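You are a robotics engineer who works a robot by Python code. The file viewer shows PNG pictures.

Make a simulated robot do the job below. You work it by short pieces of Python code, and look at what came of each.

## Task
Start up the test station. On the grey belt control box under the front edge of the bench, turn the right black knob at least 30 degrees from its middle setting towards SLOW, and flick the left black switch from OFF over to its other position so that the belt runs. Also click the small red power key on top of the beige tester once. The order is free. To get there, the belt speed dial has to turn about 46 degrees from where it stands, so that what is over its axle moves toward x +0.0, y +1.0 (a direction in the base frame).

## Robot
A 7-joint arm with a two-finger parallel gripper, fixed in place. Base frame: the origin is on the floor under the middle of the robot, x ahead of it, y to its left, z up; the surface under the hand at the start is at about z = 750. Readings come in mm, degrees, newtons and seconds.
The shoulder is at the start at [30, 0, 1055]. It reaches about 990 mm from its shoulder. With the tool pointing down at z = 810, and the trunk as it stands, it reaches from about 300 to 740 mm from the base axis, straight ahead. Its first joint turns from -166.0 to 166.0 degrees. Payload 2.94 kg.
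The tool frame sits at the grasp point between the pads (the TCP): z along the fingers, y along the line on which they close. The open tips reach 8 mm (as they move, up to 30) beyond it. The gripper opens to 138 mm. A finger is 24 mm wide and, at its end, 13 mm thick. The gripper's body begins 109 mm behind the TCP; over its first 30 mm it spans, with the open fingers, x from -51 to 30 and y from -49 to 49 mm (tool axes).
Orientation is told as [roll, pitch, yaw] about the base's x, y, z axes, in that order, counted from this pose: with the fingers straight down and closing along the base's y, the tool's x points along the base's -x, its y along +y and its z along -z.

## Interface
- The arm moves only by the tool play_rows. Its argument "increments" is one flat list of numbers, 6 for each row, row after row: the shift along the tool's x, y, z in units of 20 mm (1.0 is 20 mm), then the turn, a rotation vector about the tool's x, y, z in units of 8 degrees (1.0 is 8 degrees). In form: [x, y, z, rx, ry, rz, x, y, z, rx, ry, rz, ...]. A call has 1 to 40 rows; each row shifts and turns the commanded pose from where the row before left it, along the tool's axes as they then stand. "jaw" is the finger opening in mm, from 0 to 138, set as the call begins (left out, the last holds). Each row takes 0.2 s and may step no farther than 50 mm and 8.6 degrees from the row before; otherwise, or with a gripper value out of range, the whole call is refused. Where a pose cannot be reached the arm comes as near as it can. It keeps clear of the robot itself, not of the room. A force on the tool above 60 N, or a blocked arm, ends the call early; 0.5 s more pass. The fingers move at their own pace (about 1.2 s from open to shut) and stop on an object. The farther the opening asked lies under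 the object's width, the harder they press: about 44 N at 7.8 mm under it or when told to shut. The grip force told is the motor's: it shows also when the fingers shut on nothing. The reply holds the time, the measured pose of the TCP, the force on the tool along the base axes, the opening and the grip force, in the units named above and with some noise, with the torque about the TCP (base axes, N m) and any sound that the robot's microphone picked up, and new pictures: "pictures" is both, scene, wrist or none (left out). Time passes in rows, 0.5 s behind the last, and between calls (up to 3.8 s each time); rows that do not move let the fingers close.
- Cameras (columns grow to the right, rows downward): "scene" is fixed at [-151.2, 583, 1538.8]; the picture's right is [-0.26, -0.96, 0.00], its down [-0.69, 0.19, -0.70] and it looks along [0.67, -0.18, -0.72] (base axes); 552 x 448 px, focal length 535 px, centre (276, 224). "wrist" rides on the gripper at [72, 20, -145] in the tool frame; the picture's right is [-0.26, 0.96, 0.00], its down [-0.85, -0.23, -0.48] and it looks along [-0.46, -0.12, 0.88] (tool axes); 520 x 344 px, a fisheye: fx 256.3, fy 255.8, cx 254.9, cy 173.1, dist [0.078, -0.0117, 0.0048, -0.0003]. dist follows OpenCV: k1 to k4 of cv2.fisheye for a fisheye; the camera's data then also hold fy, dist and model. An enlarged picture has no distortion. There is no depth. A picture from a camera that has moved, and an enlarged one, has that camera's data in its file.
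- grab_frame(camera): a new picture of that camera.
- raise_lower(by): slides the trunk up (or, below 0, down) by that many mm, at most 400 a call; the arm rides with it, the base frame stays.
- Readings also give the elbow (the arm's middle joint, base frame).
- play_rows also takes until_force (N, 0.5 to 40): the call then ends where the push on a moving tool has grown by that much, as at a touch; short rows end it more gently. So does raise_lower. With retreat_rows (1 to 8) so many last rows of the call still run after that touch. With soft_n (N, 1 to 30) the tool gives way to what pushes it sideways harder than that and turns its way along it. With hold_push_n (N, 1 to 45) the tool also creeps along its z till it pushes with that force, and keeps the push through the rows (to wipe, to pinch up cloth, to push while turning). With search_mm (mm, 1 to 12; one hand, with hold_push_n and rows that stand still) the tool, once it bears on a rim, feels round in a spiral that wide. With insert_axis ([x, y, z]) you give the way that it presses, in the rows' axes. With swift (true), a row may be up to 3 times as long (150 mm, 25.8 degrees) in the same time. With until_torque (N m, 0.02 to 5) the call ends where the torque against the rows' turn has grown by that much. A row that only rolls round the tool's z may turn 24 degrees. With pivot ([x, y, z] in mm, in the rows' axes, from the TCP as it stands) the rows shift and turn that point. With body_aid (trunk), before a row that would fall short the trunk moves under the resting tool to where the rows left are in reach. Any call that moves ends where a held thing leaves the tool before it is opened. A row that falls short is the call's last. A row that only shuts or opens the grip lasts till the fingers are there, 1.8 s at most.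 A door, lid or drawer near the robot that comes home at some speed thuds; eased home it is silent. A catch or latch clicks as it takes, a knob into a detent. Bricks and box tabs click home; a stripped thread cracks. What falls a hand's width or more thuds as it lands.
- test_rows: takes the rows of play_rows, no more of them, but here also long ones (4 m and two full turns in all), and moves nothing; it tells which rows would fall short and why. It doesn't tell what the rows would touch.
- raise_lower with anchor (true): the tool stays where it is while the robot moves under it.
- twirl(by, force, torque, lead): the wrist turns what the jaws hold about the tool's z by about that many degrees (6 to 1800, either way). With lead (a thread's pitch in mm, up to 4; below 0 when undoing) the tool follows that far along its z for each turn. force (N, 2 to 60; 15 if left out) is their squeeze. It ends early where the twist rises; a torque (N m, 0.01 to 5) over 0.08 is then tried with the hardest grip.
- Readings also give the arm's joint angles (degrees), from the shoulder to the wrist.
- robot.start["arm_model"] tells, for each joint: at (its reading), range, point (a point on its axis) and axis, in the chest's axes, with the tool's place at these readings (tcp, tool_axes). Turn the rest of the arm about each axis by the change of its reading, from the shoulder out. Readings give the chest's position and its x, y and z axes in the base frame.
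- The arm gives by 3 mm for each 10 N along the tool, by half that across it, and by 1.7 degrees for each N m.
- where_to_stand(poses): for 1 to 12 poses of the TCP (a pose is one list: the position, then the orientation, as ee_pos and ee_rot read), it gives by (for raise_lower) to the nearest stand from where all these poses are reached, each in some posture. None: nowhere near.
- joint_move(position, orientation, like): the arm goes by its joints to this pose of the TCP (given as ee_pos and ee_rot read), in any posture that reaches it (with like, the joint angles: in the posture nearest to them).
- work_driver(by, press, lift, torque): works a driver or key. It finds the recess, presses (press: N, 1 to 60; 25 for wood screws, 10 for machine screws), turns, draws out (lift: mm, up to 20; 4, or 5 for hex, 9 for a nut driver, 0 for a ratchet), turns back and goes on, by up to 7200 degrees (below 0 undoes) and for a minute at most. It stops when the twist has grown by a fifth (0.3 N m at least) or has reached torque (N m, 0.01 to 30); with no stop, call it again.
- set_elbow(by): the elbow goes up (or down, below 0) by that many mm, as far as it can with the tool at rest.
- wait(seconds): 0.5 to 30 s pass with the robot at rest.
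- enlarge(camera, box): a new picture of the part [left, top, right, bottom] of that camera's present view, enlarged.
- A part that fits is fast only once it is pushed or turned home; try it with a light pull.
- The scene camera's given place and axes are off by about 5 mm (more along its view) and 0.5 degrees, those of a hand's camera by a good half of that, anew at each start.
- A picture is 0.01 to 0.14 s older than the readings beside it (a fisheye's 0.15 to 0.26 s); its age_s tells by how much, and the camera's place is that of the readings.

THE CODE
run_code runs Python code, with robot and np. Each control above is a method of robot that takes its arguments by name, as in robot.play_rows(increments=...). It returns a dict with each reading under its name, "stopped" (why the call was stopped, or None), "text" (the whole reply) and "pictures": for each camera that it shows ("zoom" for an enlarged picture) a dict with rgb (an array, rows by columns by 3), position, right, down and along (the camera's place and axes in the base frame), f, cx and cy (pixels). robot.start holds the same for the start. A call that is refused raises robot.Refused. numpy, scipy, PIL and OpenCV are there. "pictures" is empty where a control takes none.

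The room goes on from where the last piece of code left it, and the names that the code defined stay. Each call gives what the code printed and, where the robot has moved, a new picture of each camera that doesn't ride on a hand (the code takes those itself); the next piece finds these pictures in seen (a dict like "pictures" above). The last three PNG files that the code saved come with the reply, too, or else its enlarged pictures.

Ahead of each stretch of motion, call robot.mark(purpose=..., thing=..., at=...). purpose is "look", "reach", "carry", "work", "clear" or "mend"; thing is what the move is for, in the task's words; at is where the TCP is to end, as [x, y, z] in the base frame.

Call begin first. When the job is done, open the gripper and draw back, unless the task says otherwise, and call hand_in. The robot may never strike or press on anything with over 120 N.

Request:
begin()

```text
The code runs in /workdir/runs/start0.
time_s: 0.0
ee_pos: [487.9, 302.3, 1068.7]
ee_rot: [0.0, 0.0, 0.0]
force: [0.5, 0.0, 0.1]
torque: [-0.01, -0.01, 0.01]
grip_width: 138.0
finger_force: 0.2
joint angles: [-36.7, 27.9, -5.0, 70.5, 2.4, 81.8, 31.9]
elbow: [193.0, 118.3, 1356.3]
trunk travel left (down, up): [-275.0, 179.0]
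chest position: [-0.2, -0.2, 1054.4]
chest axes: [[1.0, -0.0002, 0.0], [0.0002, 1.0, 0.0], [0.0, 0.0, 1.0]]
at 0 s; pictures: scene
```

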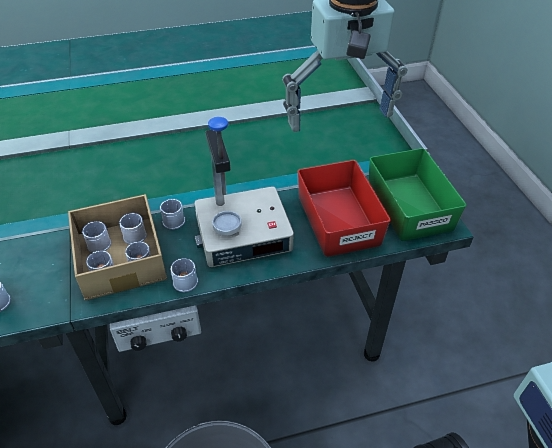

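```python
import numpy as np, cv2, json
from PIL import Image
print({k:(v if k!='pictures' else list(v.keys())) for k,v in robot.start.items()})
a=robot.enlarge(camera='scene', box=[100,290,212,370])
b=robot.enlarge(camera='scene', box=[185,170,305,275])
w=robot.grab_frame(camera='wrist')
Image.fromarray(a['pictures']['zoom']['rgb']).save('a.png')
Image.fromarray(b['pictures']['zoom']['rgb']).save('b.png')
Image.fromarray(w['pictures']['wrist']['rgb']).save('w.png')
for r in (a,b,w):
    for k,p in r['pictures'].items():
        print(k,{kk:(vv if kk!='rgb' else vv.shape) for kk,vv in p.items()})
```

```text
{'stopped': None, 'text': 'time_s: 0.0\nee_pos: [487.9, 302.3, 1068.7]\nee_rot: [0.0, 0.0, 0.0]\nforce: [0.5, 0.0, 0.1]\ntorque: [-0.01, -0.01, 0.01]\ngrip_width: 138.0\nfinger_force: 0.2\njoint angles: [-36.7, 27.9, -5.0, 70.5, 2.4, 81.8, 31.9]\nelbow: [193.0, 118.3, 1356.3]\ntrunk travel left (down, up): [-275.0, 179.0]\nchest position: [-0.2, -0.2, 1054.4]\nchest axes: [[1.0, -0.0002, 0.0], [0.0002, 1.0, 0.0], [0.0, 0.0, 1.0]]', 'time_s': 0.0, 'ee_pos': [487.9, 302.3, 1068.7], 'ee_rot': [0.0, 0.0, 0.0], 'force': [0.5, 0.0, 0.1], 'torque': [-0.01, -0.01, 0.01], 'grip_width': 138.0, 'finger_force': 0.2, 'joint angles': [-36.7, 27.9, -5.0, 70.5, 2.4, 81.8, 31.9], 'elbow': [193.0, 118.3, 1356.3], 'trunk travel left (down, up)': [-275.0, 179.0], 'chest position': [-0.2, -0.2, 1054.4], 'chest axes': [[1.0, -0.0002, 0.0], [0.0002, 1.0, 0.0], [0.0, 0.0, 1.0]], 'pictures': ['scene', 'wrist'], 'arm_model': {'at': [-36.69, 27.87, -5.05, 70.45, 2.38, 81.78, 31.89], 'range': [[-164.0, 164.0], [-84.0, 118.0], [-147.0, 147.0], [2.0, 147.0], [-164.0, 164.0], [-115.0, 115.0], [-172.0, 172.0]], 'point': [[30.0, 0.0, -140.0], [30.0, 0.0, 0.0], [70.5, 30.2, 95.5], [190.9, 116.1, 302.3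], [288.4, 178.5, 320.1], [488.4, 302.9, 286.1], [488.4, 302.9, 216.1]], 'axis': [[0.0, 0.0, -1.0], [-0.5975, 0.8019, 0.0], [0.3748, 0.2793, 0.884], [-0.5328, 0.8452, -0.0411], [0.8404, 0.5228, -0.143], [-0.5282, 0.8491, 0.0], [0.0, 0.0001, -1.0]], 'slides': [False, False, False, False, False, False, False], 'tcp': [488.4, 302.9, 14.1], 'tool_axes': [[-1.0, 0.0002, 0.0], [0.0002, 1.0, 0.0001], [0.0, 0.0001, -1.0]]}}
zoom {'position': array([-151.2,  583. , 1538.8]), 'right': array([-0.2645, -0.9644,  0.    ]), 'down': array([-0.6897,  0.1891, -0.699 ]), 'along': array([ 0.6741, -0.1849, -0.7151]), 'f': 2634.6, 'cx': 867.4, 'cy': -298.4, 'age_s': 0.073, 'rgb': (448, 552, 3)}
zoom {'position': array([-151.2,  583. , 1538.8]), 'right': array([-0.2645, -0.9644,  0.    ]), 'down': array([-0.6897,  0.1891, -0.699 ]), 'along': array([ 0.6741, -0.1849, -0.7151]), 'f': 2280.8, 'cx': 408.3, 'cy': 230.4, 'age_s': 0.073, 'rgb': (448, 552, 3)}
wrist {'position': array([ 417. ,  323.8, 1214.4]), 'right': array([2.625e-01, 9.650e-01, 3.000e-04]), 'down': array([ 0.849 , -0.2311,  0.4752]), 'along': array([ 0.4587, -0.1246, -0.8799]), 'f': 256.3, 'cx': 254.9, 'cy': 173.1, 'fy': 255.8, 'dist': array([ 0.078 , -0.0117,  0.0048, -0.0003]), 'model': 'fisheye', 'age_s': 0.199, 'rgb': (344, 520, 3)}
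at 0 s; pictures: a.png, b.png, w.png
```

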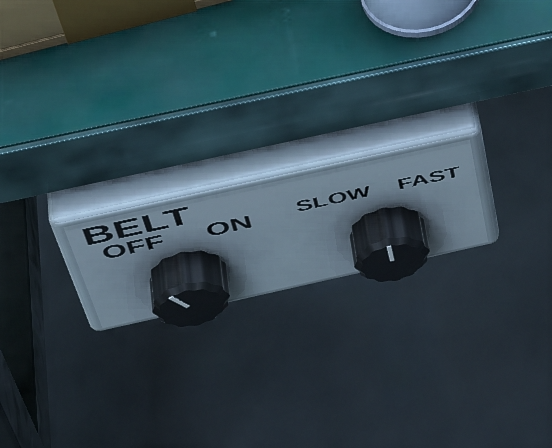

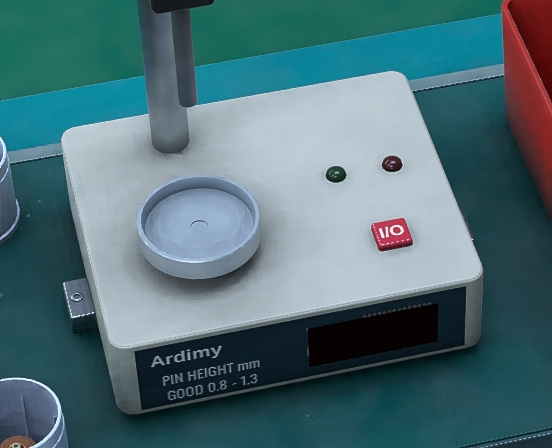

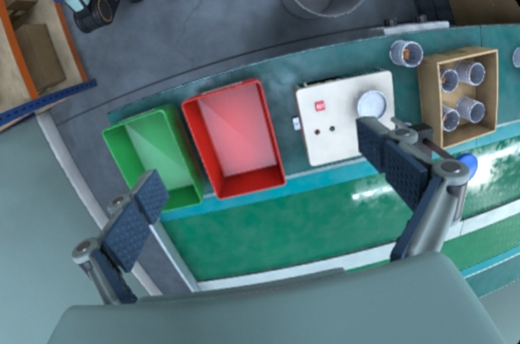

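```python
from scipy.spatial.transform import Rotation as Rot
def ray(p,u,v):
    if p.get('model')=='fisheye':
        K=np.array([[p['f'],0,p['cx']],[0,p['fy'],p['cy']],[0,0,1.]])
        x,y=cv2.fisheye.undistortPoints(np.array([[[u,v]]],float),K,np.array(p['dist'],float))[0,0]
    else:
        x=(u-p['cx'])/p['f']; y=(v-p['cy'])/p['f']
    d=np.array(p['right'])*x+np.array(p['down'])*y+np.array(p['along'])
    return np.array(p['position'],float), d/np.linalg.norm(d)
def proj(p,X):
    d=np.array(X,float)-p['position']
    c=np.array([d@p['right'],d@p['down'],d@p['along']])
    if p.get('model')=='fisheye':
        K=np.array([[p['f'],0,p['cx']],[0,p['fy'],p['cy']],[0,0,1.]])
        return cv2.fisheye.distortPoints(np.array([[c[:2]/c[2]]]),K,np.array(p['dist'],float))[0,0]
    return np.array([p['cx']+p['f']*c[0]/c[2],p['cy']+p['f']*c[1]/c[2]])
def tri(*rays):
    A=np.zeros((3,3));b=np.zeros(3)
    for o,d in rays:
        M=np.eye(3)-np.outer(d,d);A+=M;b+=M@o
    X=np.linalg.solve(A,b)
    return X,[round(float(np.linalg.norm((np.eye(3)-np.outer(d,d))@(X-o))),1) for o,d in rays]
def hit(r,axis,val):
    o,d=r; return o+d*(val-o[axis])/d[axis]
def zoom(cam,box,name,scale=1):
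    p=robot.enlarge(camera=cam,box=box)['pictures']['zoom']
    im=Image.fromarray(p['rgb'])
    if scale!=1: im=im.resize((im.width*scale,im.height*scale),Image.BICUBIC)
    im.save(name); return p
sa=a['pictures']['zoom']; sb=b['pictures']['zoom']; w0=w['pictures']['wrist']
wa=zoom('wrist',[375,5,465,65],'wa.png')
wb=zoom('wrist',[285,65,405,170],'wb.png')
for p in (wa,wb): print({kk:(vv if kk!='rgb' else vv.shape) for kk,vv in p.items()})
```

```text
{'position': array([ 417. ,  323.8, 1214.4]), 'right': array([2.625e-01, 9.650e-01, 3.000e-04]), 'down': array([ 0.849 , -0.2311,  0.4752]), 'along': array([ 0.4587, -0.1246, -0.8799]), 'f': 802.4, 'cx': -420.1, 'cy': 826.0, 'age_s': 0.199, 'rgb': (520, 520, 3)}
{'position': array([ 417. ,  323.8, 1214.4]), 'right': array([2.625e-01, 9.650e-01, 3.000e-04]), 'down': array([ 0.849 , -0.2311,  0.4752]), 'along': array([ 0.4587, -0.1246, -0.8799]), 'f': 925.7, 'cx': -109.2, 'cy': 492.3, 'age_s': 0.199, 'rgb': (520, 520, 3)}
at 0 s; pictures: wa.png, wb.png
```

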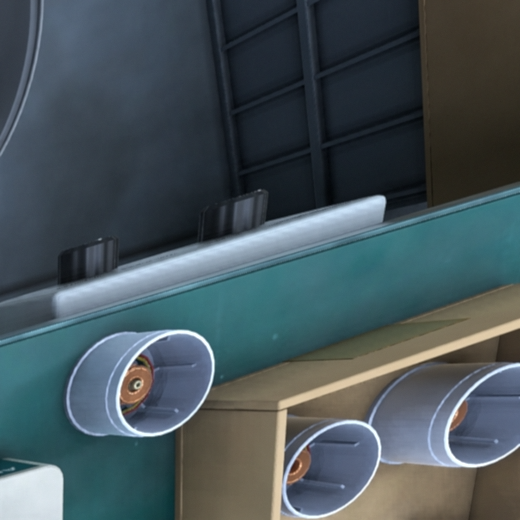

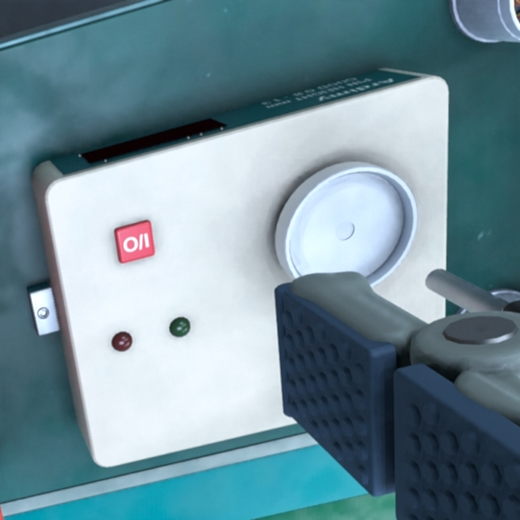

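```python
for n,s,ww in [('key',(391.5,232),(135,242)),('green',(336,173),(179,326)),('red',(392,163),(121,341)),('dish',(199,224),(345,231))]:
    print(n,tri(ray(sb,*s),ray(wb,*ww)))
for n,s,ww in [('boxL',(51,219),(384,197)),('boxR',(478,130),(55,294)),('knobR top front',(389,243),(88,244)),('knobL top front',(190,285),(233,198))]:
    print(n,tri(ray(sa,*s),ray(wa,*ww)))
sc=zoom('scene',[125,328,153,356],'k1.png')
sd=zoom('scene',[165,319,193,347],'k2.png')
se=zoom('scene',[258,212,286,238],'k3.png')
print(sc['f'],sd['f'],se['f'])
```

```text
key (array([537.19646193, 401.53069667, 809.21169357]), [0.5, 0.5])
green (array([580.71864011, 415.89384566, 808.52839276]), [0.8, 0.8])
red (array([580.93094038, 389.3510524 , 808.09031972]), [0.7, 0.7])
dish (array([552.41235902, 485.00202776, 821.44144879]), [0.8, 0.8])
boxL (array([440.03623309, 726.10943833, 724.493965  ]), [1.7, 1.7])
boxR (array([438.59825805, 570.84304967, 724.35926373]), [1.0, 1.0])
knobR top front (array([422.76366406, 609.42328335, 685.58589599]), [3.3, 3.3])
knobL top front (array([422.62326206, 682.79393134, 686.62005563]), [4.1, 4.1])
8553.0 8553.0 8553.0
at 0 s; pictures: k1.png, k2.png, k3.png
```

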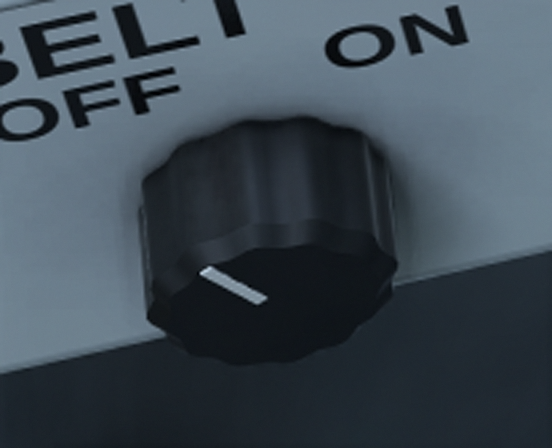

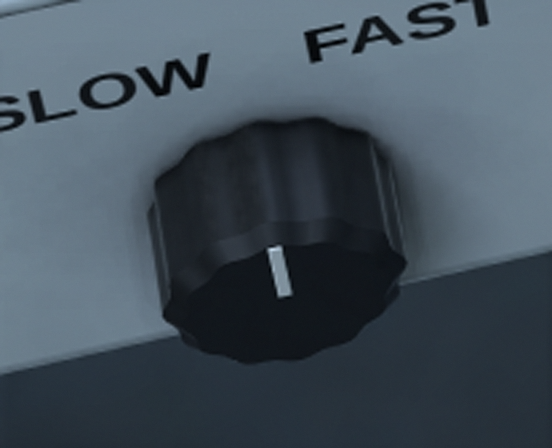

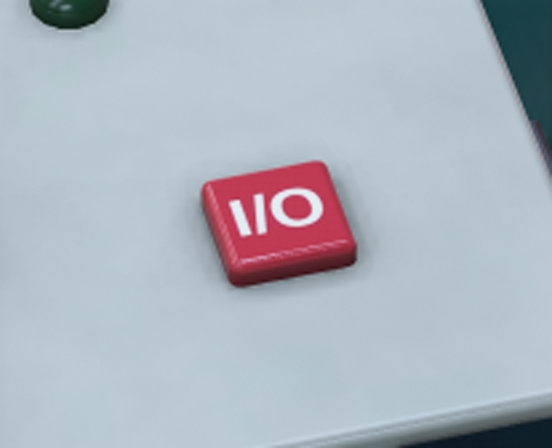

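```python
def rect(p,x,y0,y1,z0,z1,s=5):
    ys=np.linspace(y1,y0,int((y1-y0)*s)); zs=np.linspace(z1,z0,int((z1-z0)*s))
    Y,Z=np.meshgrid(ys,zs); P=np.stack([np.full_like(Y,x),Y,Z],-1)-p['position']
    c=P@np.array([p['right'],p['down'],p['along']]).T
    u=p['cx']+p['f']*c[...,0]/c[...,2]; v=p['cy']+p['f']*c[...,1]/c[...,2]
    return cv2.remap(p['rgb'],u.astype('f4'),v.astype('f4'),cv2.INTER_CUBIC)
Image.fromarray(rect(sa,439,560,740,640,740)).save('r.png')
for x in (415,418,421):
    print(x)
    for p,pts in ((sc,[(267,302),(203,270),(147,318),(396,281)]),(sd,[(285,297),(274,248),(163,318),(406,270)])):
        print([np.round(hit(ray(p,*q),0,x),1).tolist() for q in pts])
for q in [(51,219),(478,130),(92,330),(498,238)]: print(hit(ray(sa,*q),0,439))
wk=zoom('wrist',[380,14,425,36],'wk.png')
print(wk['f'],wk['cx'],wk['cy'])
for q in [(0,152),(552,37)]: print('edge',hit(ray(sa,*q),2,750))
```

```text
415
[[415.0, 686.6, 689.2], [415.0, 692.0, 698.3], [415.0, 699.5, 691.4], [415.0, 672.3, 687.5]]
[[415.0, 611.8, 688.9], [415.0, 611.7, 699.1], [415.0, 625.6, 690.2], [415.0, 597.8, 688.7]]
418
[[418.0, 687.1, 684.7], [418.0, 692.6, 693.8], [418.0, 700.2, 686.9], [418.0, 672.8, 683.0]]
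[[418.0, 611.9, 684.4], [418.0, 611.9, 694.6], [418.0, 625.9, 685.7], [418.0, 597.9, 684.2]]
421
[[421.0, 687.7, 680.2], [421.0, 693.2, 689.4], [421.0, 700.8, 682.4], [421.0, 673.3, 678.5]]
[[421.0, 612.1, 679.9], [421.0, 612.0, 690.2], [421.0, 626.1, 681.2], [421.0, 598.0, 679.7]]
[439.         726.6773152  728.19812664]
[439.         571.59872436 724.99244261]
[439.         727.71706077 652.83281725]
[439.         571.43924983 652.18773542]
1814.6 -1029.0 1550.3
edge [456.77494324 738.88999872 750.        ]
edge [455.01335898 538.48888268 750.        ]
at 0 s; pictures: r.png, wk.png
```

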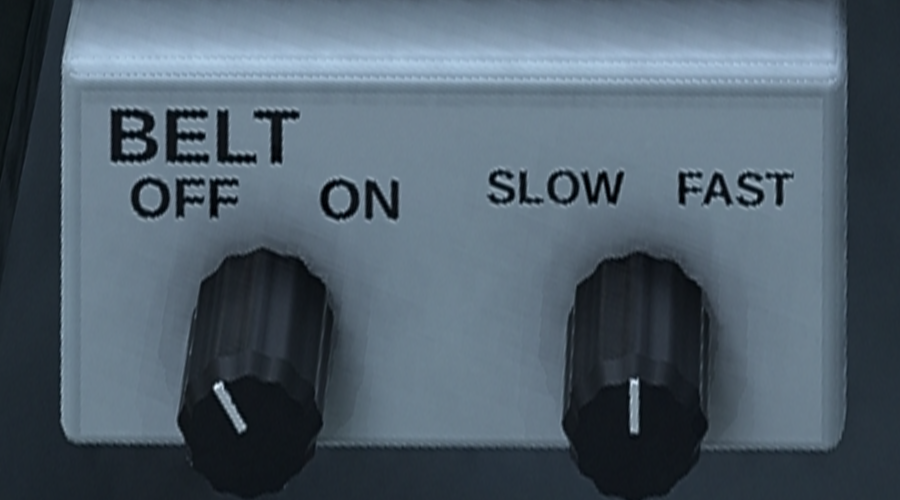

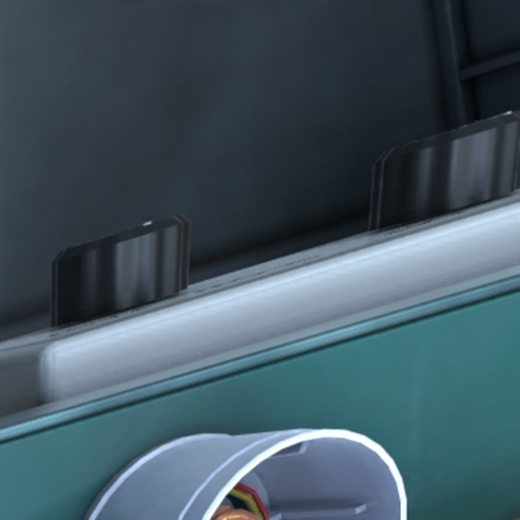

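```python
print(tri(ray(sd,274,248),ray(wk,147,224)))
print(tri(ray(sc,203,270),ray(wk,509,114)))
for q in [(55,262),(188,220),(374,162)]: print(hit(ray(wk,*q),2,678))
R0=np.diag([-1.,1,-1])
def R_of(rpy): return Rot.from_euler('xyz',rpy,degrees=True).as_matrix()@R0
def rpy_of(R): return Rot.from_matrix(R@R0.T).as_euler('xyz',degrees=True)
am=robot.start['arm_model']
def fk(q,chest=np.array([0,0,1054.4])):
    R=np.eye(3);t=np.zeros(3);pts=[]
    for i in range(7):
        ax=np.array(am['axis'][i]);p=np.array(am['point'][i])
        pts.append(R@p+t+chest)
        Ri=Rot.from_rotvec(ax/np.linalg.norm(ax)*np.radians(q[i]-am['at'][i])).as_matrix()
        t=R@(p-Ri@p)+t;R=R@Ri
    return R@np.array(am['tcp'])+t+chest, R@np.array(am['tool_axes']).T, np.array(pts)
print(fk(am['at']))
for pit in (-90,-75,-60):
    print(pit,R_of([0,pit,0]).round(2).tolist())
    print(robot.where_to_stand(poses=[[425,612,678,0,pit,0],[425,688,678,0,pit,0]])['text'])
```

```text
(array([421.04866851, 611.41202628, 688.9937405 ]), [0.9, 0.9])
(array([421.46691243, 692.6653685 , 687.28022355]), [1.1, 1.1])
[422.62021028 595.25846737 678.        ]
[422.39053043 626.06163108 678.        ]
[422.22565663 668.24058891 678.        ]
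(array([ 488.4,  302.9, 1068.5]), array([[-1.e+00,  2.e-04,  0.e+00],
       [ 2.e-04,  1.e+00,  1.e-04],
       [ 0.e+00,  1.e-04, -1.e+00]]), array([[  30. ,    0. ,  914.4],
       [  30. ,    0. , 1054.4],
       [  70.5,   30.2, 1149.9],
       [ 190.9,  116.1, 1356.7],
       [ 288.4,  178.5, 1374.5],
       [ 488.4,  302.9, 1340.5],
       [ 488.4,  302.9, 1270.5]]))
-90 [[-0.0, 0.0, 1.0], [0.0, 1.0, 0.0], [-1.0, 0.0, -0.0]]
by: None
-75 [[-0.26, 0.0, 0.97], [0.0, 1.0, 0.0], [-0.97, 0.0, -0.26]]
by: None
-60 [[-0.5, 0.0, 0.87], [0.0, 1.0, 0.0], [-0.87, 0.0, -0.5]]
by: None
at 0 s; pictures: scene
```

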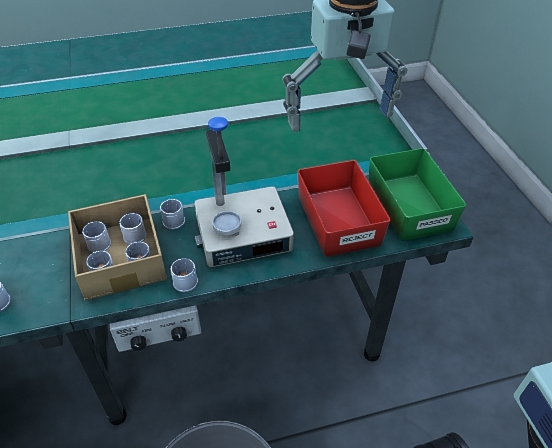

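```python
s0=robot.grab_frame(camera='scene')['pictures']['scene']
Image.fromarray(s0['rgb']).resize((1104,896),Image.BICUBIC).save('s.png')
Image.fromarray(w0['rgb']).resize((1040,688),Image.BICUBIC).save('w.png')
sg=zoom('scene',[270,0,420,140],'g.png',2)
```

```text
at 0 s; pictures: s.png, w.png, g.png
```

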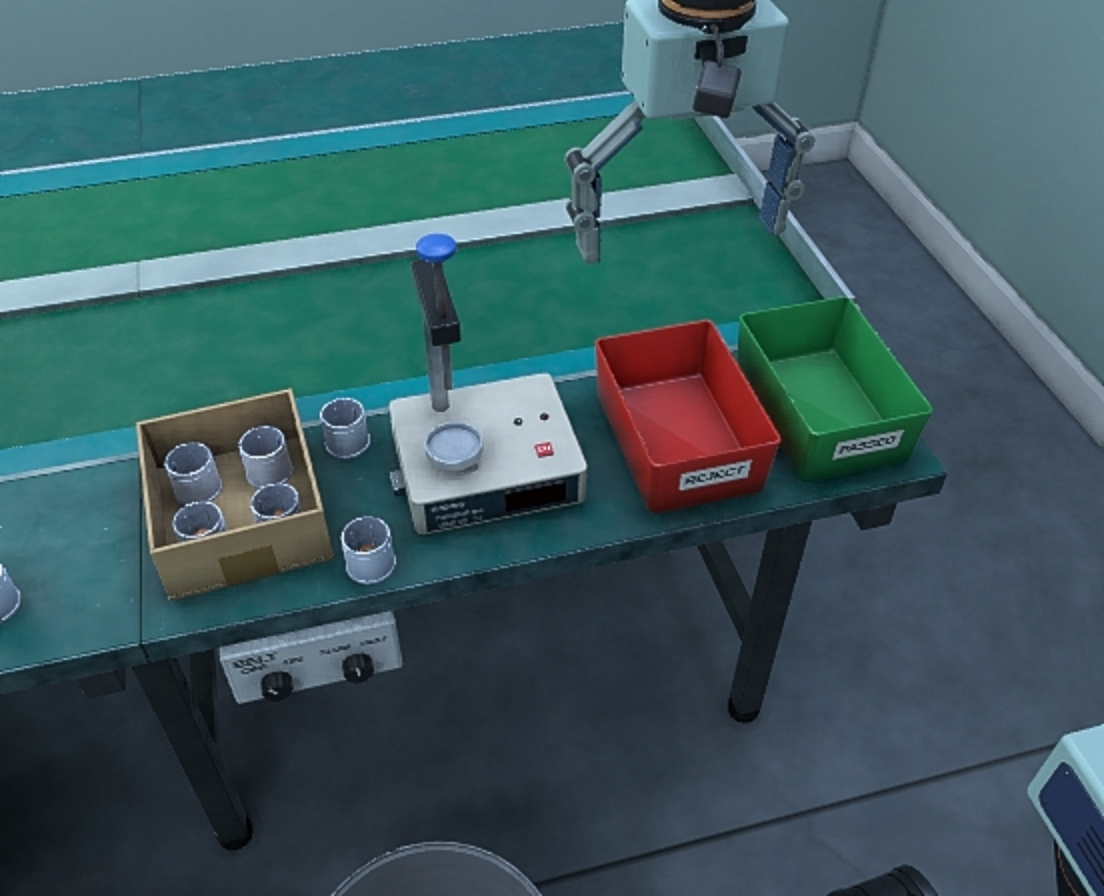

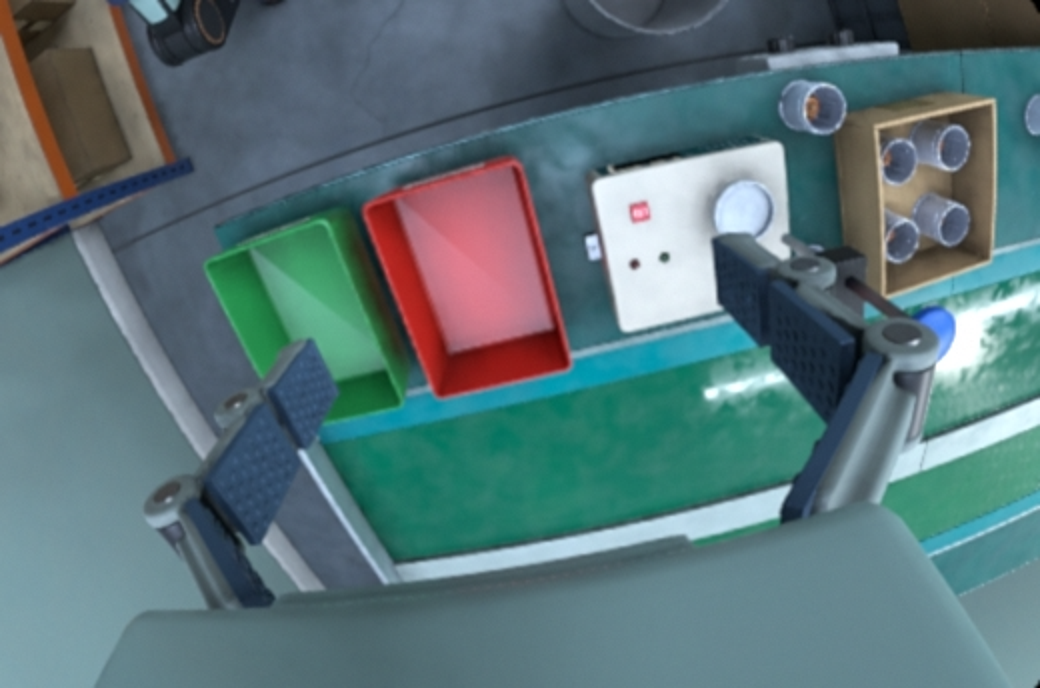

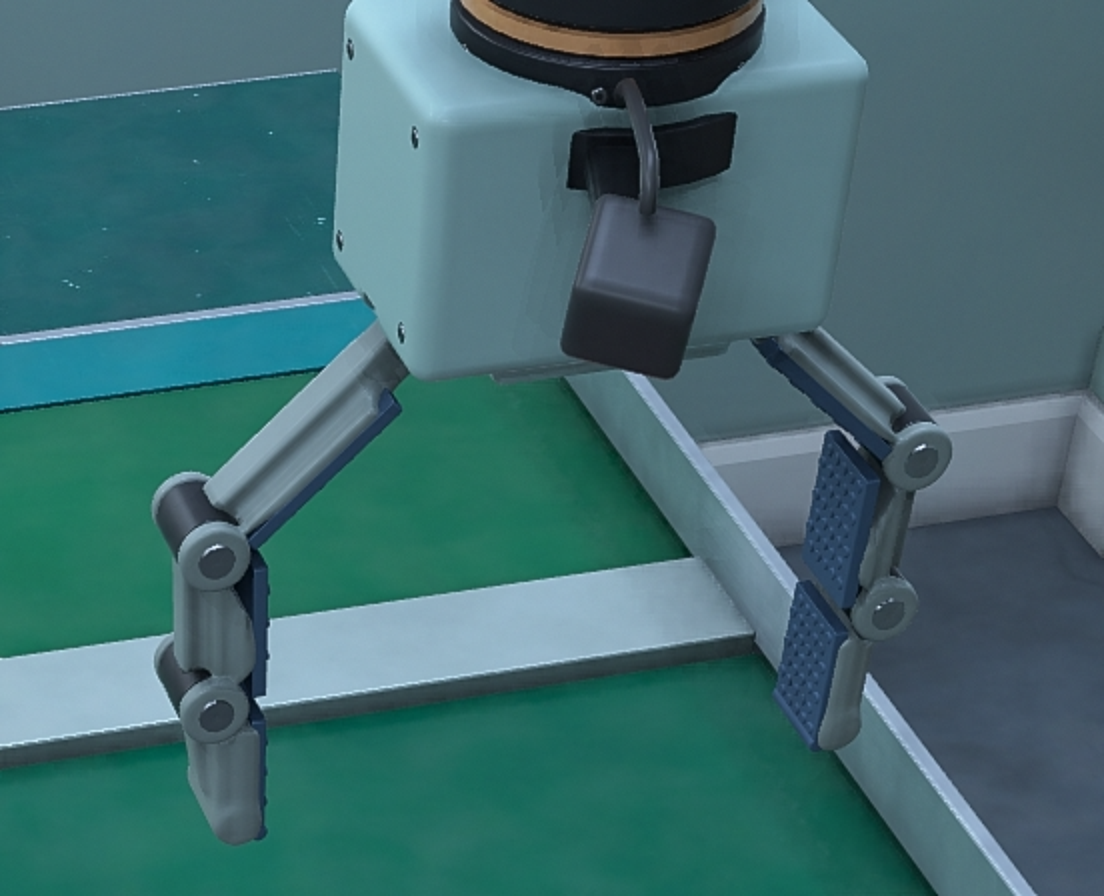

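```python
def Rk(roll,yaw=0,pit=0):
    # level hand along +x, first yawed / pitched, then rolled about base x
    return Rot.from_euler('x',roll,degrees=True).as_matrix()@Rot.from_euler('z',yaw,degrees=True).as_matrix()@R_of([0,-90+pit,0])
import warnings; warnings.filterwarnings('ignore')
def pose(p,R): return [float(v) for v in list(p)+list(rpy_of(R))]
for y in (612,687):
    for yaw in (0,3,5,8,12):
        out=[]
        for roll in (-30,0,30,90,-90,180):
            R=Rot.from_euler('z',yaw,degrees=True).as_matrix()@Rk(roll)
            p=np.array([436,y,679])-R[:,2]*28
            out.append(robot.where_to_stand(poses=[pose(p,R)]).get('by'))
        print(y,yaw,out)
print('blue',tri(ray(s0,218,123),ray(w0,467,163)))
print('armtip',tri(ray(s0,222,162),ray(w0,422,128)))
for z in (250,300,350,400,450,500):
    print(z,[hit(ray(s0,*q),2,z).round(0).tolist() for q in ((218,422),(166,447),(268,447))],[hit(ray(w0,*q),2,z).round(0).tolist() for q in ((328,16),(295,0),(362,1))])
```

```text
612 0 [-200.0, -200.0, -200.0, -200.0, -200.0, -200.0]
612 3 [-200.0, -200.0, -200.0, -200.0, -200.0, -200.0]
612 5 [-200.0, -200.0, -200.0, -200.0, -200.0, -200.0]
612 8 [-200.0, -200.0, -200.0, -200.0, -200.0, -200.0]
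612 12 [-200.0, -200.0, -200.0, -200.0, -200.0, -200.0]
687 0 [None, None, None, None, None, None]
687 3 [None, None, None, None, None, None]
687 5 [None, None, None, None, None, None]
687 8 [-200.0, -200.0, -200.0, -200.0, -200.0, -200.0]
687 12 [-200.0, -200.0, -200.0, -200.0, -200.0, -200.0]
blue (array([ 545.29166591,  485.04011077, 1048.61085796]), [2.4, 2.4])
armtip (array([539.27482686, 484.07427835, 974.14577003]), [3.6, 3.6])
250 [[441.0, 569.0, 250.0], [413.0, 701.0, 250.0], [349.0, 466.0, 250.0]] [[378.0, 602.0, 250.0], [299.0, 500.0, 250.0], [344.0, 741.0, 250.0]]
300 [[418.0, 570.0, 300.0], [391.0, 697.0, 300.0], [329.0, 470.0, 300.0]] [[380.0, 588.0, 300.0], [305.0, 491.0, 300.0], [348.0, 719.0, 300.0]]
350 [[395.0, 571.0, 350.0], [369.0, 692.0, 350.0], [310.0, 475.0, 350.0]] [[382.0, 573.0, 350.0], [311.0, 481.0, 350.0], [352.0, 697.0, 350.0]]
400 [[372.0, 571.0, 400.0], [347.0, 688.0, 400.0], [290.0, 479.0, 400.0]] [[384.0, 559.0, 400.0], [317.0, 472.0, 400.0], [356.0, 676.0, 400.0]]
450 [[349.0, 572.0, 450.0], [326.0, 683.0, 450.0], [271.0, 484.0, 450.0]] [[386.0, 545.0, 450.0], [324.0, 463.0, 450.0], [359.0, 654.0, 450.0]]
500 [[326.0, 572.0, 500.0], [304.0, 678.0, 500.0], [252.0, 488.0, 500.0]] [[388.0, 530.0, 500.0], [330.0, 454.0, 500.0], [363.0, 633.0, 500.0]]
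at 0 s; pictures: scene
```

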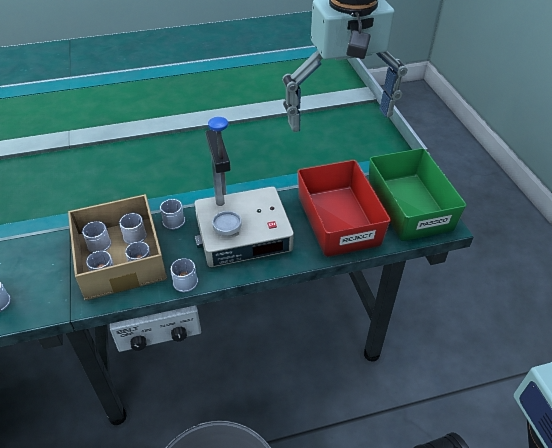

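```python
for q in ((430,110),(865,65),(420,378),(825,325)): print(hit(ray(sg,q[0]/2,q[1]/2),0,458).round(0))
for q in ((207.5,124),(228.5,124)): print('blue',hit(ray(s0,*q),2,1048).round(0))
for q in ((216,166),(230,164)): print('arm',hit(ray(s0,*q),2,974).round(0))
from scipy.optimize import least_squares
lo,hi=np.array(am['range']).T
def ik(p,R,q0,cz):
    q0=np.array(q0,float)
    def f(q):
        P,Rr,_=fk(q,np.array([0,0,cz]))
        return np.r_[P-p,Rot.from_matrix(R.T@Rr).as_rotvec(degrees=True)*5,(q-q0)*0.01]
    s=least_squares(f,np.clip(q0,lo+.1,hi-.1),bounds=(lo,hi))
    return s.x,np.linalg.norm(s.fun[:6])
def Rg(roll,tilt):
    # hand along +x, rolled about the knob axis, leaned about the closing line
    return Rk(roll)@Rot.from_euler('y',tilt,degrees=True).as_matrix()
print(Rg(-90,-8).round(2))
for y,rolls in ((612,(-67,-75,-121)),(687,(-135,-120,-105,-60,-45))):
  for tilt in (0,-6,-10):
    for roll in rolls:
        R=Rg(roll,tilt); p=np.array([430,y,679])-R[:,2]*22
        q,e=ik(p,R,[-70,80,0,30,-80,70,0],1054.4-270)
        print(y,tilt,roll,q.round(0),round(e,1),fk(q,np.array([0,0,784.4]))[2][3].round(0))
```

```text
[ 458.  352. 1243.]
[ 458.  260. 1241.]
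[ 458.  350. 1186.]
[ 458.  259. 1185.]
blue [ 552.  502. 1048.]
blue [ 543.  470. 1048.]
arm [537. 497. 974.]
arm [536. 474. 974.]
[[ 0.14  0.    0.99]
 [-0.99  0.    0.14]
 [-0.   -1.    0.  ]]
612 0 -67 [-84.  67.  -6.  67. -92.  80.  67.] 0.0 [ 72. 342. 895.]
612 0 -75 [-84.  67.  -6.  67. -92.  80.  59.] 0.0 [ 72. 342. 895.]
612 0 -121 [-84.  67.  -7.  67. -92.  79.  13.] 0.0 [ 71. 342. 895.]
612 -6 -67 [ -82.   64.   -5.   75. -100.   79.   74.] 0.0 [ 78. 336. 909.]
612 -6 -75 [ -82.   64.   -5.   76. -100.   78.   66.] 0.0 [ 77. 335. 913.]
612 -6 -121 [-83.  61.  -5.  76. -96.  74.  17.] 0.0 [ 75. 329. 927.]
612 -10 -67 [ -81.   63.   -3.   80. -107.   79.   78.] 0.0 [ 85. 332. 917.]
612 -10 -75 [ -81.   62.   -3.   81. -106.   78.   70.] 0.0 [ 85. 329. 923.]
612 -10 -121 [-82.  58.  -4.  81. -99.  71.  20.] 0.0 [ 80. 319. 946.]
687 0 -135 [-83.  84.  -6.  30. -87.  80. -21.] 0.0 [ 79. 358. 790.]
687 0 -120 [-83.  84.  -6.  30. -87.  80.  -6.] 0.0 [ 79. 358. 790.]
687 0 -105 [-83.  84.  -6.  30. -87.  80.   9.] 0.0 [ 78. 358. 790.]
687 0 -60 [-83.  84.  -7.  30. -87.  80.  54.] 0.0 [ 78. 358. 790.]
687 0 -45 [-83.  84.  -7.  30. -87.  80.  69.] 0.0 [ 78. 358. 790.]
687 -6 -135 [-83.  74.  -5.  47. -89.  74. -14.] 0.0 [ 78. 352. 850.]
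687 -6 -120 [-83.  74.  -6.  49. -90.  74.   3.] 0.0 [ 76. 352. 852.]
687 -6 -105 [-83.  74.  -6.  50. -92.  74.  19.] 0.0 [ 75. 353. 851.]
687 -6 -60 [-84.  78.  -8.  46. -93.  77.  65.] 0.0 [ 73. 356. 828.]
687 -6 -45 [-84.  80.  -8.  43. -93.  78.  79.] 0.0 [ 73. 358. 815.]
687 -10 -135 [-82.  69.  -4.  54. -90.  71. -12.] 0.0 [ 81. 345. 879.]
687 -10 -120 [-83.  69.  -5.  57. -93.  70.   7.] 0.0 [ 78. 345. 881.]
687 -10 -105 [-83.  70.  -6.  58. -95.  70.  24.] 0.0 [ 76. 346. 878.]
687 -10 -60 [-84.  75.  -8.  53. -99.  75.  71.] 0.0 [ 74. 354. 843.]
687 -10 -45 [-84.  78.  -9.  49. -98.  78.  84.] 0.0 [ 73. 357. 824.]
at 0 s; pictures: none, as the robot has not moved
```

```python
from scipy.spatial.transform import Slerp
def rows_of(poses):
    out=[]
    for (p0,Ra),(p1,Rb) in zip(poses[:-1],poses[1:]):
        out+=list(Ra.T@(np.array(p1)-p0)/20)+list(Rot.from_matrix(Ra.T@Rb).as_rotvec(degrees=True)/8)
    return [float(v) for v in out]
def ease(n):
    t=np.linspace(0,1,n+1); return 0.5-0.5*np.cos(np.pi*t)
def bez(ctrl,s):
    c=[np.array(x,float) for x in ctrl]
    while len(c)>1: c=[(1-s)*a_+s*b_ for a_,b_ in zip(c[:-1],c[1:])]
    return c[0]
def path(ctrl,Ra,Rb,n,r0=0,r1=1):
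    sl=Slerp([0,1],Rot.from_matrix([Ra,Rb]))
    return [(bez(ctrl,s),sl(np.clip((s-r0)/(r1-r0),0,1)).as_matrix()) for s in ease(n)]
def cur(r): return np.array(r['ee_pos']),R_of(r['ee_rot'])
p0,Ra=cur(robot.start)
goal=np.array([537.2,401.5,864])
P=path([p0,[520,370,1000],[537.2,401.5,930],goal],Ra,R0,11)
rows=rows_of(P)
print(robot.test_rows(increments=rows)['text'])
robot.mark(purpose='reach',thing='red power key on the tester',at=goal.tolist())
r=robot.play_rows(increments=rows,jaw=0,pictures='both')
print(r['text'])
w1=r['pictures']['wrist']; s1=r['pictures']['scene']
u,v=proj(w1,[537.2,401.5,815]); print(u,v)
wz=zoom('wrist',[int(u-50),int(v-50),int(u+50),int(v+50)],'wz.png')
sz=zoom('scene',[240,170,310,240],'sz.png')
Image.fromarray(w1['rgb']).save('w.png')
```

```text
every row is in reach
time_s: 2.7
ee_pos: [536.8, 403.2, 865.7]
ee_rot: [-0.1, 0.0, 0.0]
force: [1.2, -1.4, 0.7]
torque: [0.01, -0.01, 0.0]
grip_width: 0.0
finger_force: 34.5
joint angles: [-40.1, 54.1, -3.4, 58.4, 2.8, 67.7, 37.1]
elbow: [270.0, 200.2, 1237.9]
joints allow a turn about the tool's z of: [150.0, -230.0]
trunk travel left (down, up): [-275.0, 179.0]
chest position: [-0.2, -0.2, 1054.4]
chest axes: [[1.0, 0.0, 0.0], [0.0, 1.0, 0.0], [0.0, 0.0, 1.0]]
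253.32387940945264 139.21925908978264
at 3 s; pictures: scene, wz.png, sz.png, w.png
```

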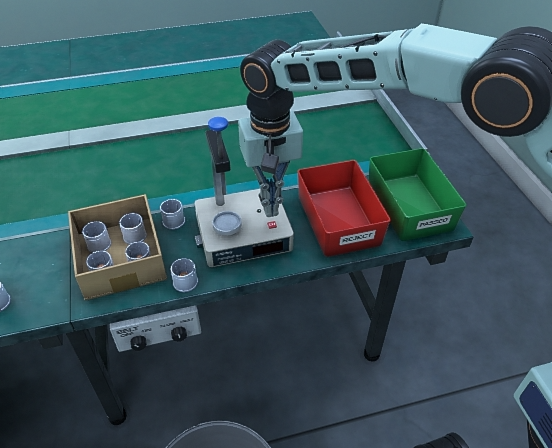

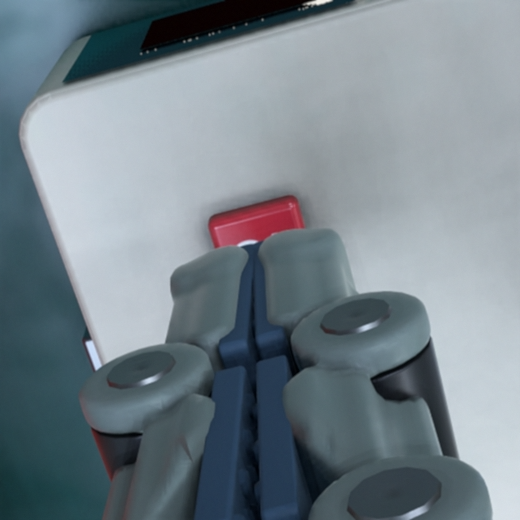

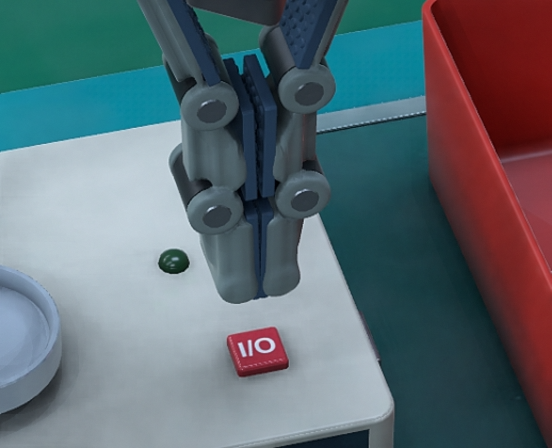

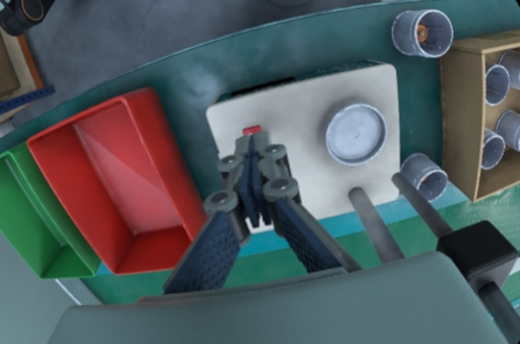

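```python
print('tip',tri(ray(sz,262,297),ray(wz,252,243)), hit(ray(sz,262,297),0,525.5),hit(ray(wz,252,243),0,525.5))
print('keyFL',tri(ray(sz,238,369),ray(wz,297,203)))
print('keyFR',tri(ray(sz,288,359),ray(wz,212,223)))
print('key c',hit(ray(sz,257,346),2,809.2))
print(proj(w1,[537,403,865]))
```

```text
tip (array([521.93111921, 404.52475457, 846.34452715]), [0.1, 0.1]) [525.5        403.49194583 842.65652434] [525.5        403.44081098 835.98222042]
keyFL (array([529.82543286, 409.58349278, 810.06463912]), [0.2, 0.2])
keyFR (array([528.99668143, 395.02148269, 811.12500743]), [0.3, 0.3])
key c [538.41110601 401.69925462 809.2       ]
[254.82349077 166.5151874 ]
at 3 s; pictures: none, as the robot has not moved
```

```python
steps=[4,5,5,5,3,2]+[1.3]*11
rows=[]
for i,d in enumerate(steps):
    rows+=[-0.2/20 if i<3 else 0,-0.3/20 if i<3 else 0,d/20,0,0,0]
rows+=[0,0,-10/20,0,0,0, 0,0,-18/20,0,0,0]
robot.mark(purpose='work',thing='red power key on the tester',at=[537.4,402,834])
r=robot.play_rows(increments=rows,until_force=7,retreat_rows=2,pictures='both')
print(r['text'])
sz2=zoom('scene',[185,170,305,275],'sz.png')
```

```text
time_s: 7.6
ee_pos: [537.6, 401.2, 855.0]
ee_rot: [-0.1, -0.1, 0.0]
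force: [0.0, -0.5, -0.4]
torque: [0.01, 0.01, 0.0]
grip_width: 0.0
finger_force: 34.8
joint angles: [-40.0, 54.5, -3.3, 59.3, 2.8, 66.3, 37.0]
elbow: [271.3, 197.7, 1235.4]
joints allow a turn about the tool's z of: [150.0, -230.0]
trunk travel left (down, up): [-275.0, 179.0]
chest position: [-0.3, -0.3, 1054.4]
chest axes: [[1.0, 0.0, 0.0001], [0.0, 1.0, 0.0001], [-0.0001, -0.0001, 1.0]]
heard: click
at 8 s; pictures: scene, sz.png
```

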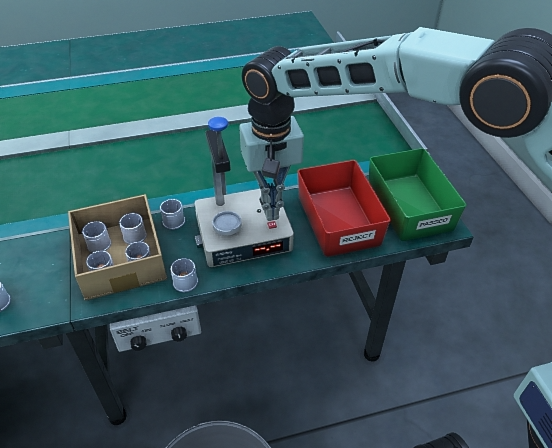

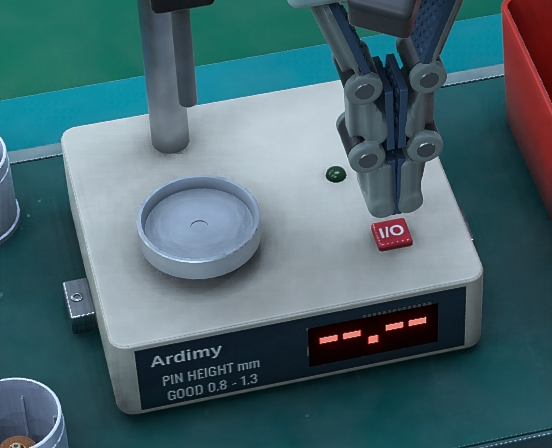

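```python
print(r['stopped'])
p0,Ra=cur(r)
goal=np.array([365,611.7,679+268])
P=path([p0,[525,398,935],[380,420,950],[355,540,950],goal],Ra,Rk(-75),22,0.05,1.0)
rows=rows_of(P)
A=np.array(rows).reshape(-1,6); print(np.linalg.norm(A[:,:3],axis=1).max()*20,np.linalg.norm(A[:,3:],axis=1).max()*8)
print(robot.test_rows(increments=rows)['text'])
q=r['joint angles']
for p,R in P[::2]:
    q,e=ik(p,R,q,1054.4); print(p.round(0),q.round(0),round(e,1))
```

```text
None
25.67017244003619 8.361546188955124
every row is in reach
[538. 401. 855.] [-40.  54.  -3.  59.   3.  66.  37.] 0.0
[536. 401. 861.] [-40.  54.  -3.  59.   3.  67.  37.] 0.0
[529. 401. 878.] [-42.  51.  -4.  62.   0.  66.  38.] 0.0
[510. 405. 900.] [-50.  46.  -8.  69.  -7.  63.  40.] 0.0
[478. 416. 920.] [-61.  42. -12.  77. -19.  60.  46.] 0.0
[438. 439. 935.] [-74.  41. -17.  82. -31.  60.  54.] 0.0
[402. 474. 944.] [-86.  45. -21.  83. -43.  63.  60.] 0.0
[377. 516. 947.] [-94.  52. -23.  79. -52.  67.  61.] 0.0
[366. 556. 948.] [-98.  60. -26.  75. -59.  69.  60.] 0.0
[363. 587. 948.] [-100.   66.  -28.   71.  -64.   70.   59.] 0.0
[364. 606. 947.] [-101.   69.  -30.   69.  -68.   70.   58.] 0.0
[365. 612. 947.] [-101.   70.  -31.   69.  -70.   69.   58.] 0.0
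at 8 s; pictures: scene
```

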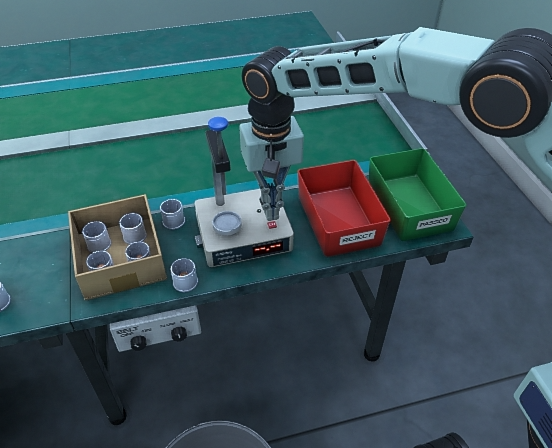

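```python
robot.mark(purpose='reach',thing='right black knob (belt speed)',at=[365,611.7,679])
r=robot.play_rows(increments=rows,jaw=48,pictures='both')
print(r['text'],r['stopped'])
w2=r['pictures']['wrist']; Image.fromarray(w2['rgb']).resize((1040,688),Image.BICUBIC).save('w.png')
```

```text
time_s: 12.4
ee_pos: [366.8, 611.4, 944.5]
ee_rot: [-90.1, -14.9, 89.9]
force: [0.1, 0.1, -0.2]
torque: [0.0, 0.05, -0.02]
grip_width: 48.5
finger_force: 0.1
joint angles: [-100.7, 70.7, -30.7, 68.4, -69.5, 69.5, 57.6]
elbow: [-17.7, 346.9, 1147.4]
joints allow a turn about the tool's z of: [90.0, -230.0]
trunk travel left (down, up): [-275.0, 179.0]
chest position: [-0.2, -0.1, 1054.4]
chest axes: [[1.0, 0.0, -0.0001], [0.0, 1.0, -0.0001], [0.0001, 0.0001, 1.0]] None
at 12 s; pictures: scene, w.png
```

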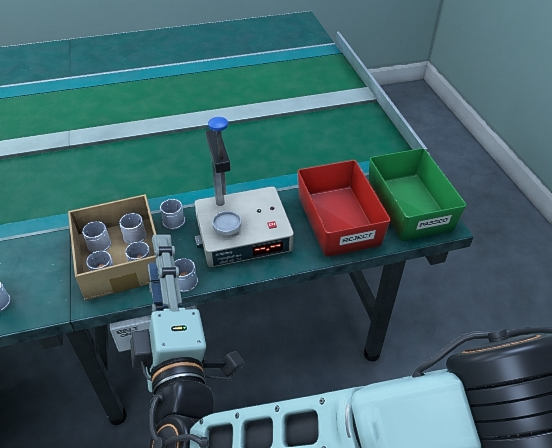

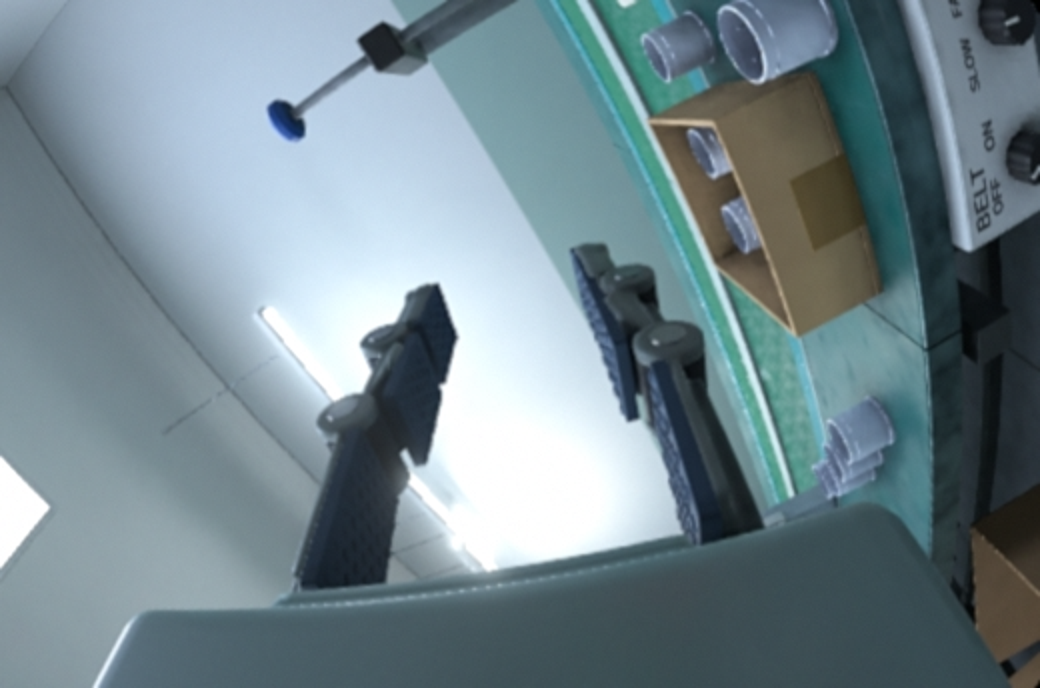

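```python
r=robot.raise_lower(by=-266)
print(r['text'],r['stopped'])
w3=robot.grab_frame(camera='wrist')['pictures']['wrist']; Image.fromarray(w3['rgb']).resize((1040,688),Image.BICUBIC).save('w.png')
u,v=proj(w3,[421,611.7,679]); print(u,v)
wz3=zoom('wrist',[int(u-60),int(v-60),int(u+60),int(v+60)],'wz.png',2)
sz3=zoom('scene',[130,310,220,400],'sz.png',2)
```

```text
time_s: 16.6
ee_pos: [365.7, 611.3, 680.9]
ee_rot: [-90.1, -15.0, 89.9]
force: [0.9, 0.3, 0.3]
torque: [0.02, -0.01, -0.04]
grip_width: 48.5
finger_force: 0.1
joint angles: [-101.2, 70.9, -31.6, 68.6, -68.7, 69.0, 57.6]
elbow: [-19.2, 345.9, 879.9]
trunk travel left (down, up): [-9.0, 445.0]
chest position: [0.5, 0.5, 790.5]
chest axes: [[1.0, 0.0, 0.0], [0.0, 1.0, 0.0], [0.0, 0.0, 1.0]] None
258.1728588468424 138.00216155650747
at 17 s; pictures: scene, w.png, wz.png, sz.png
```

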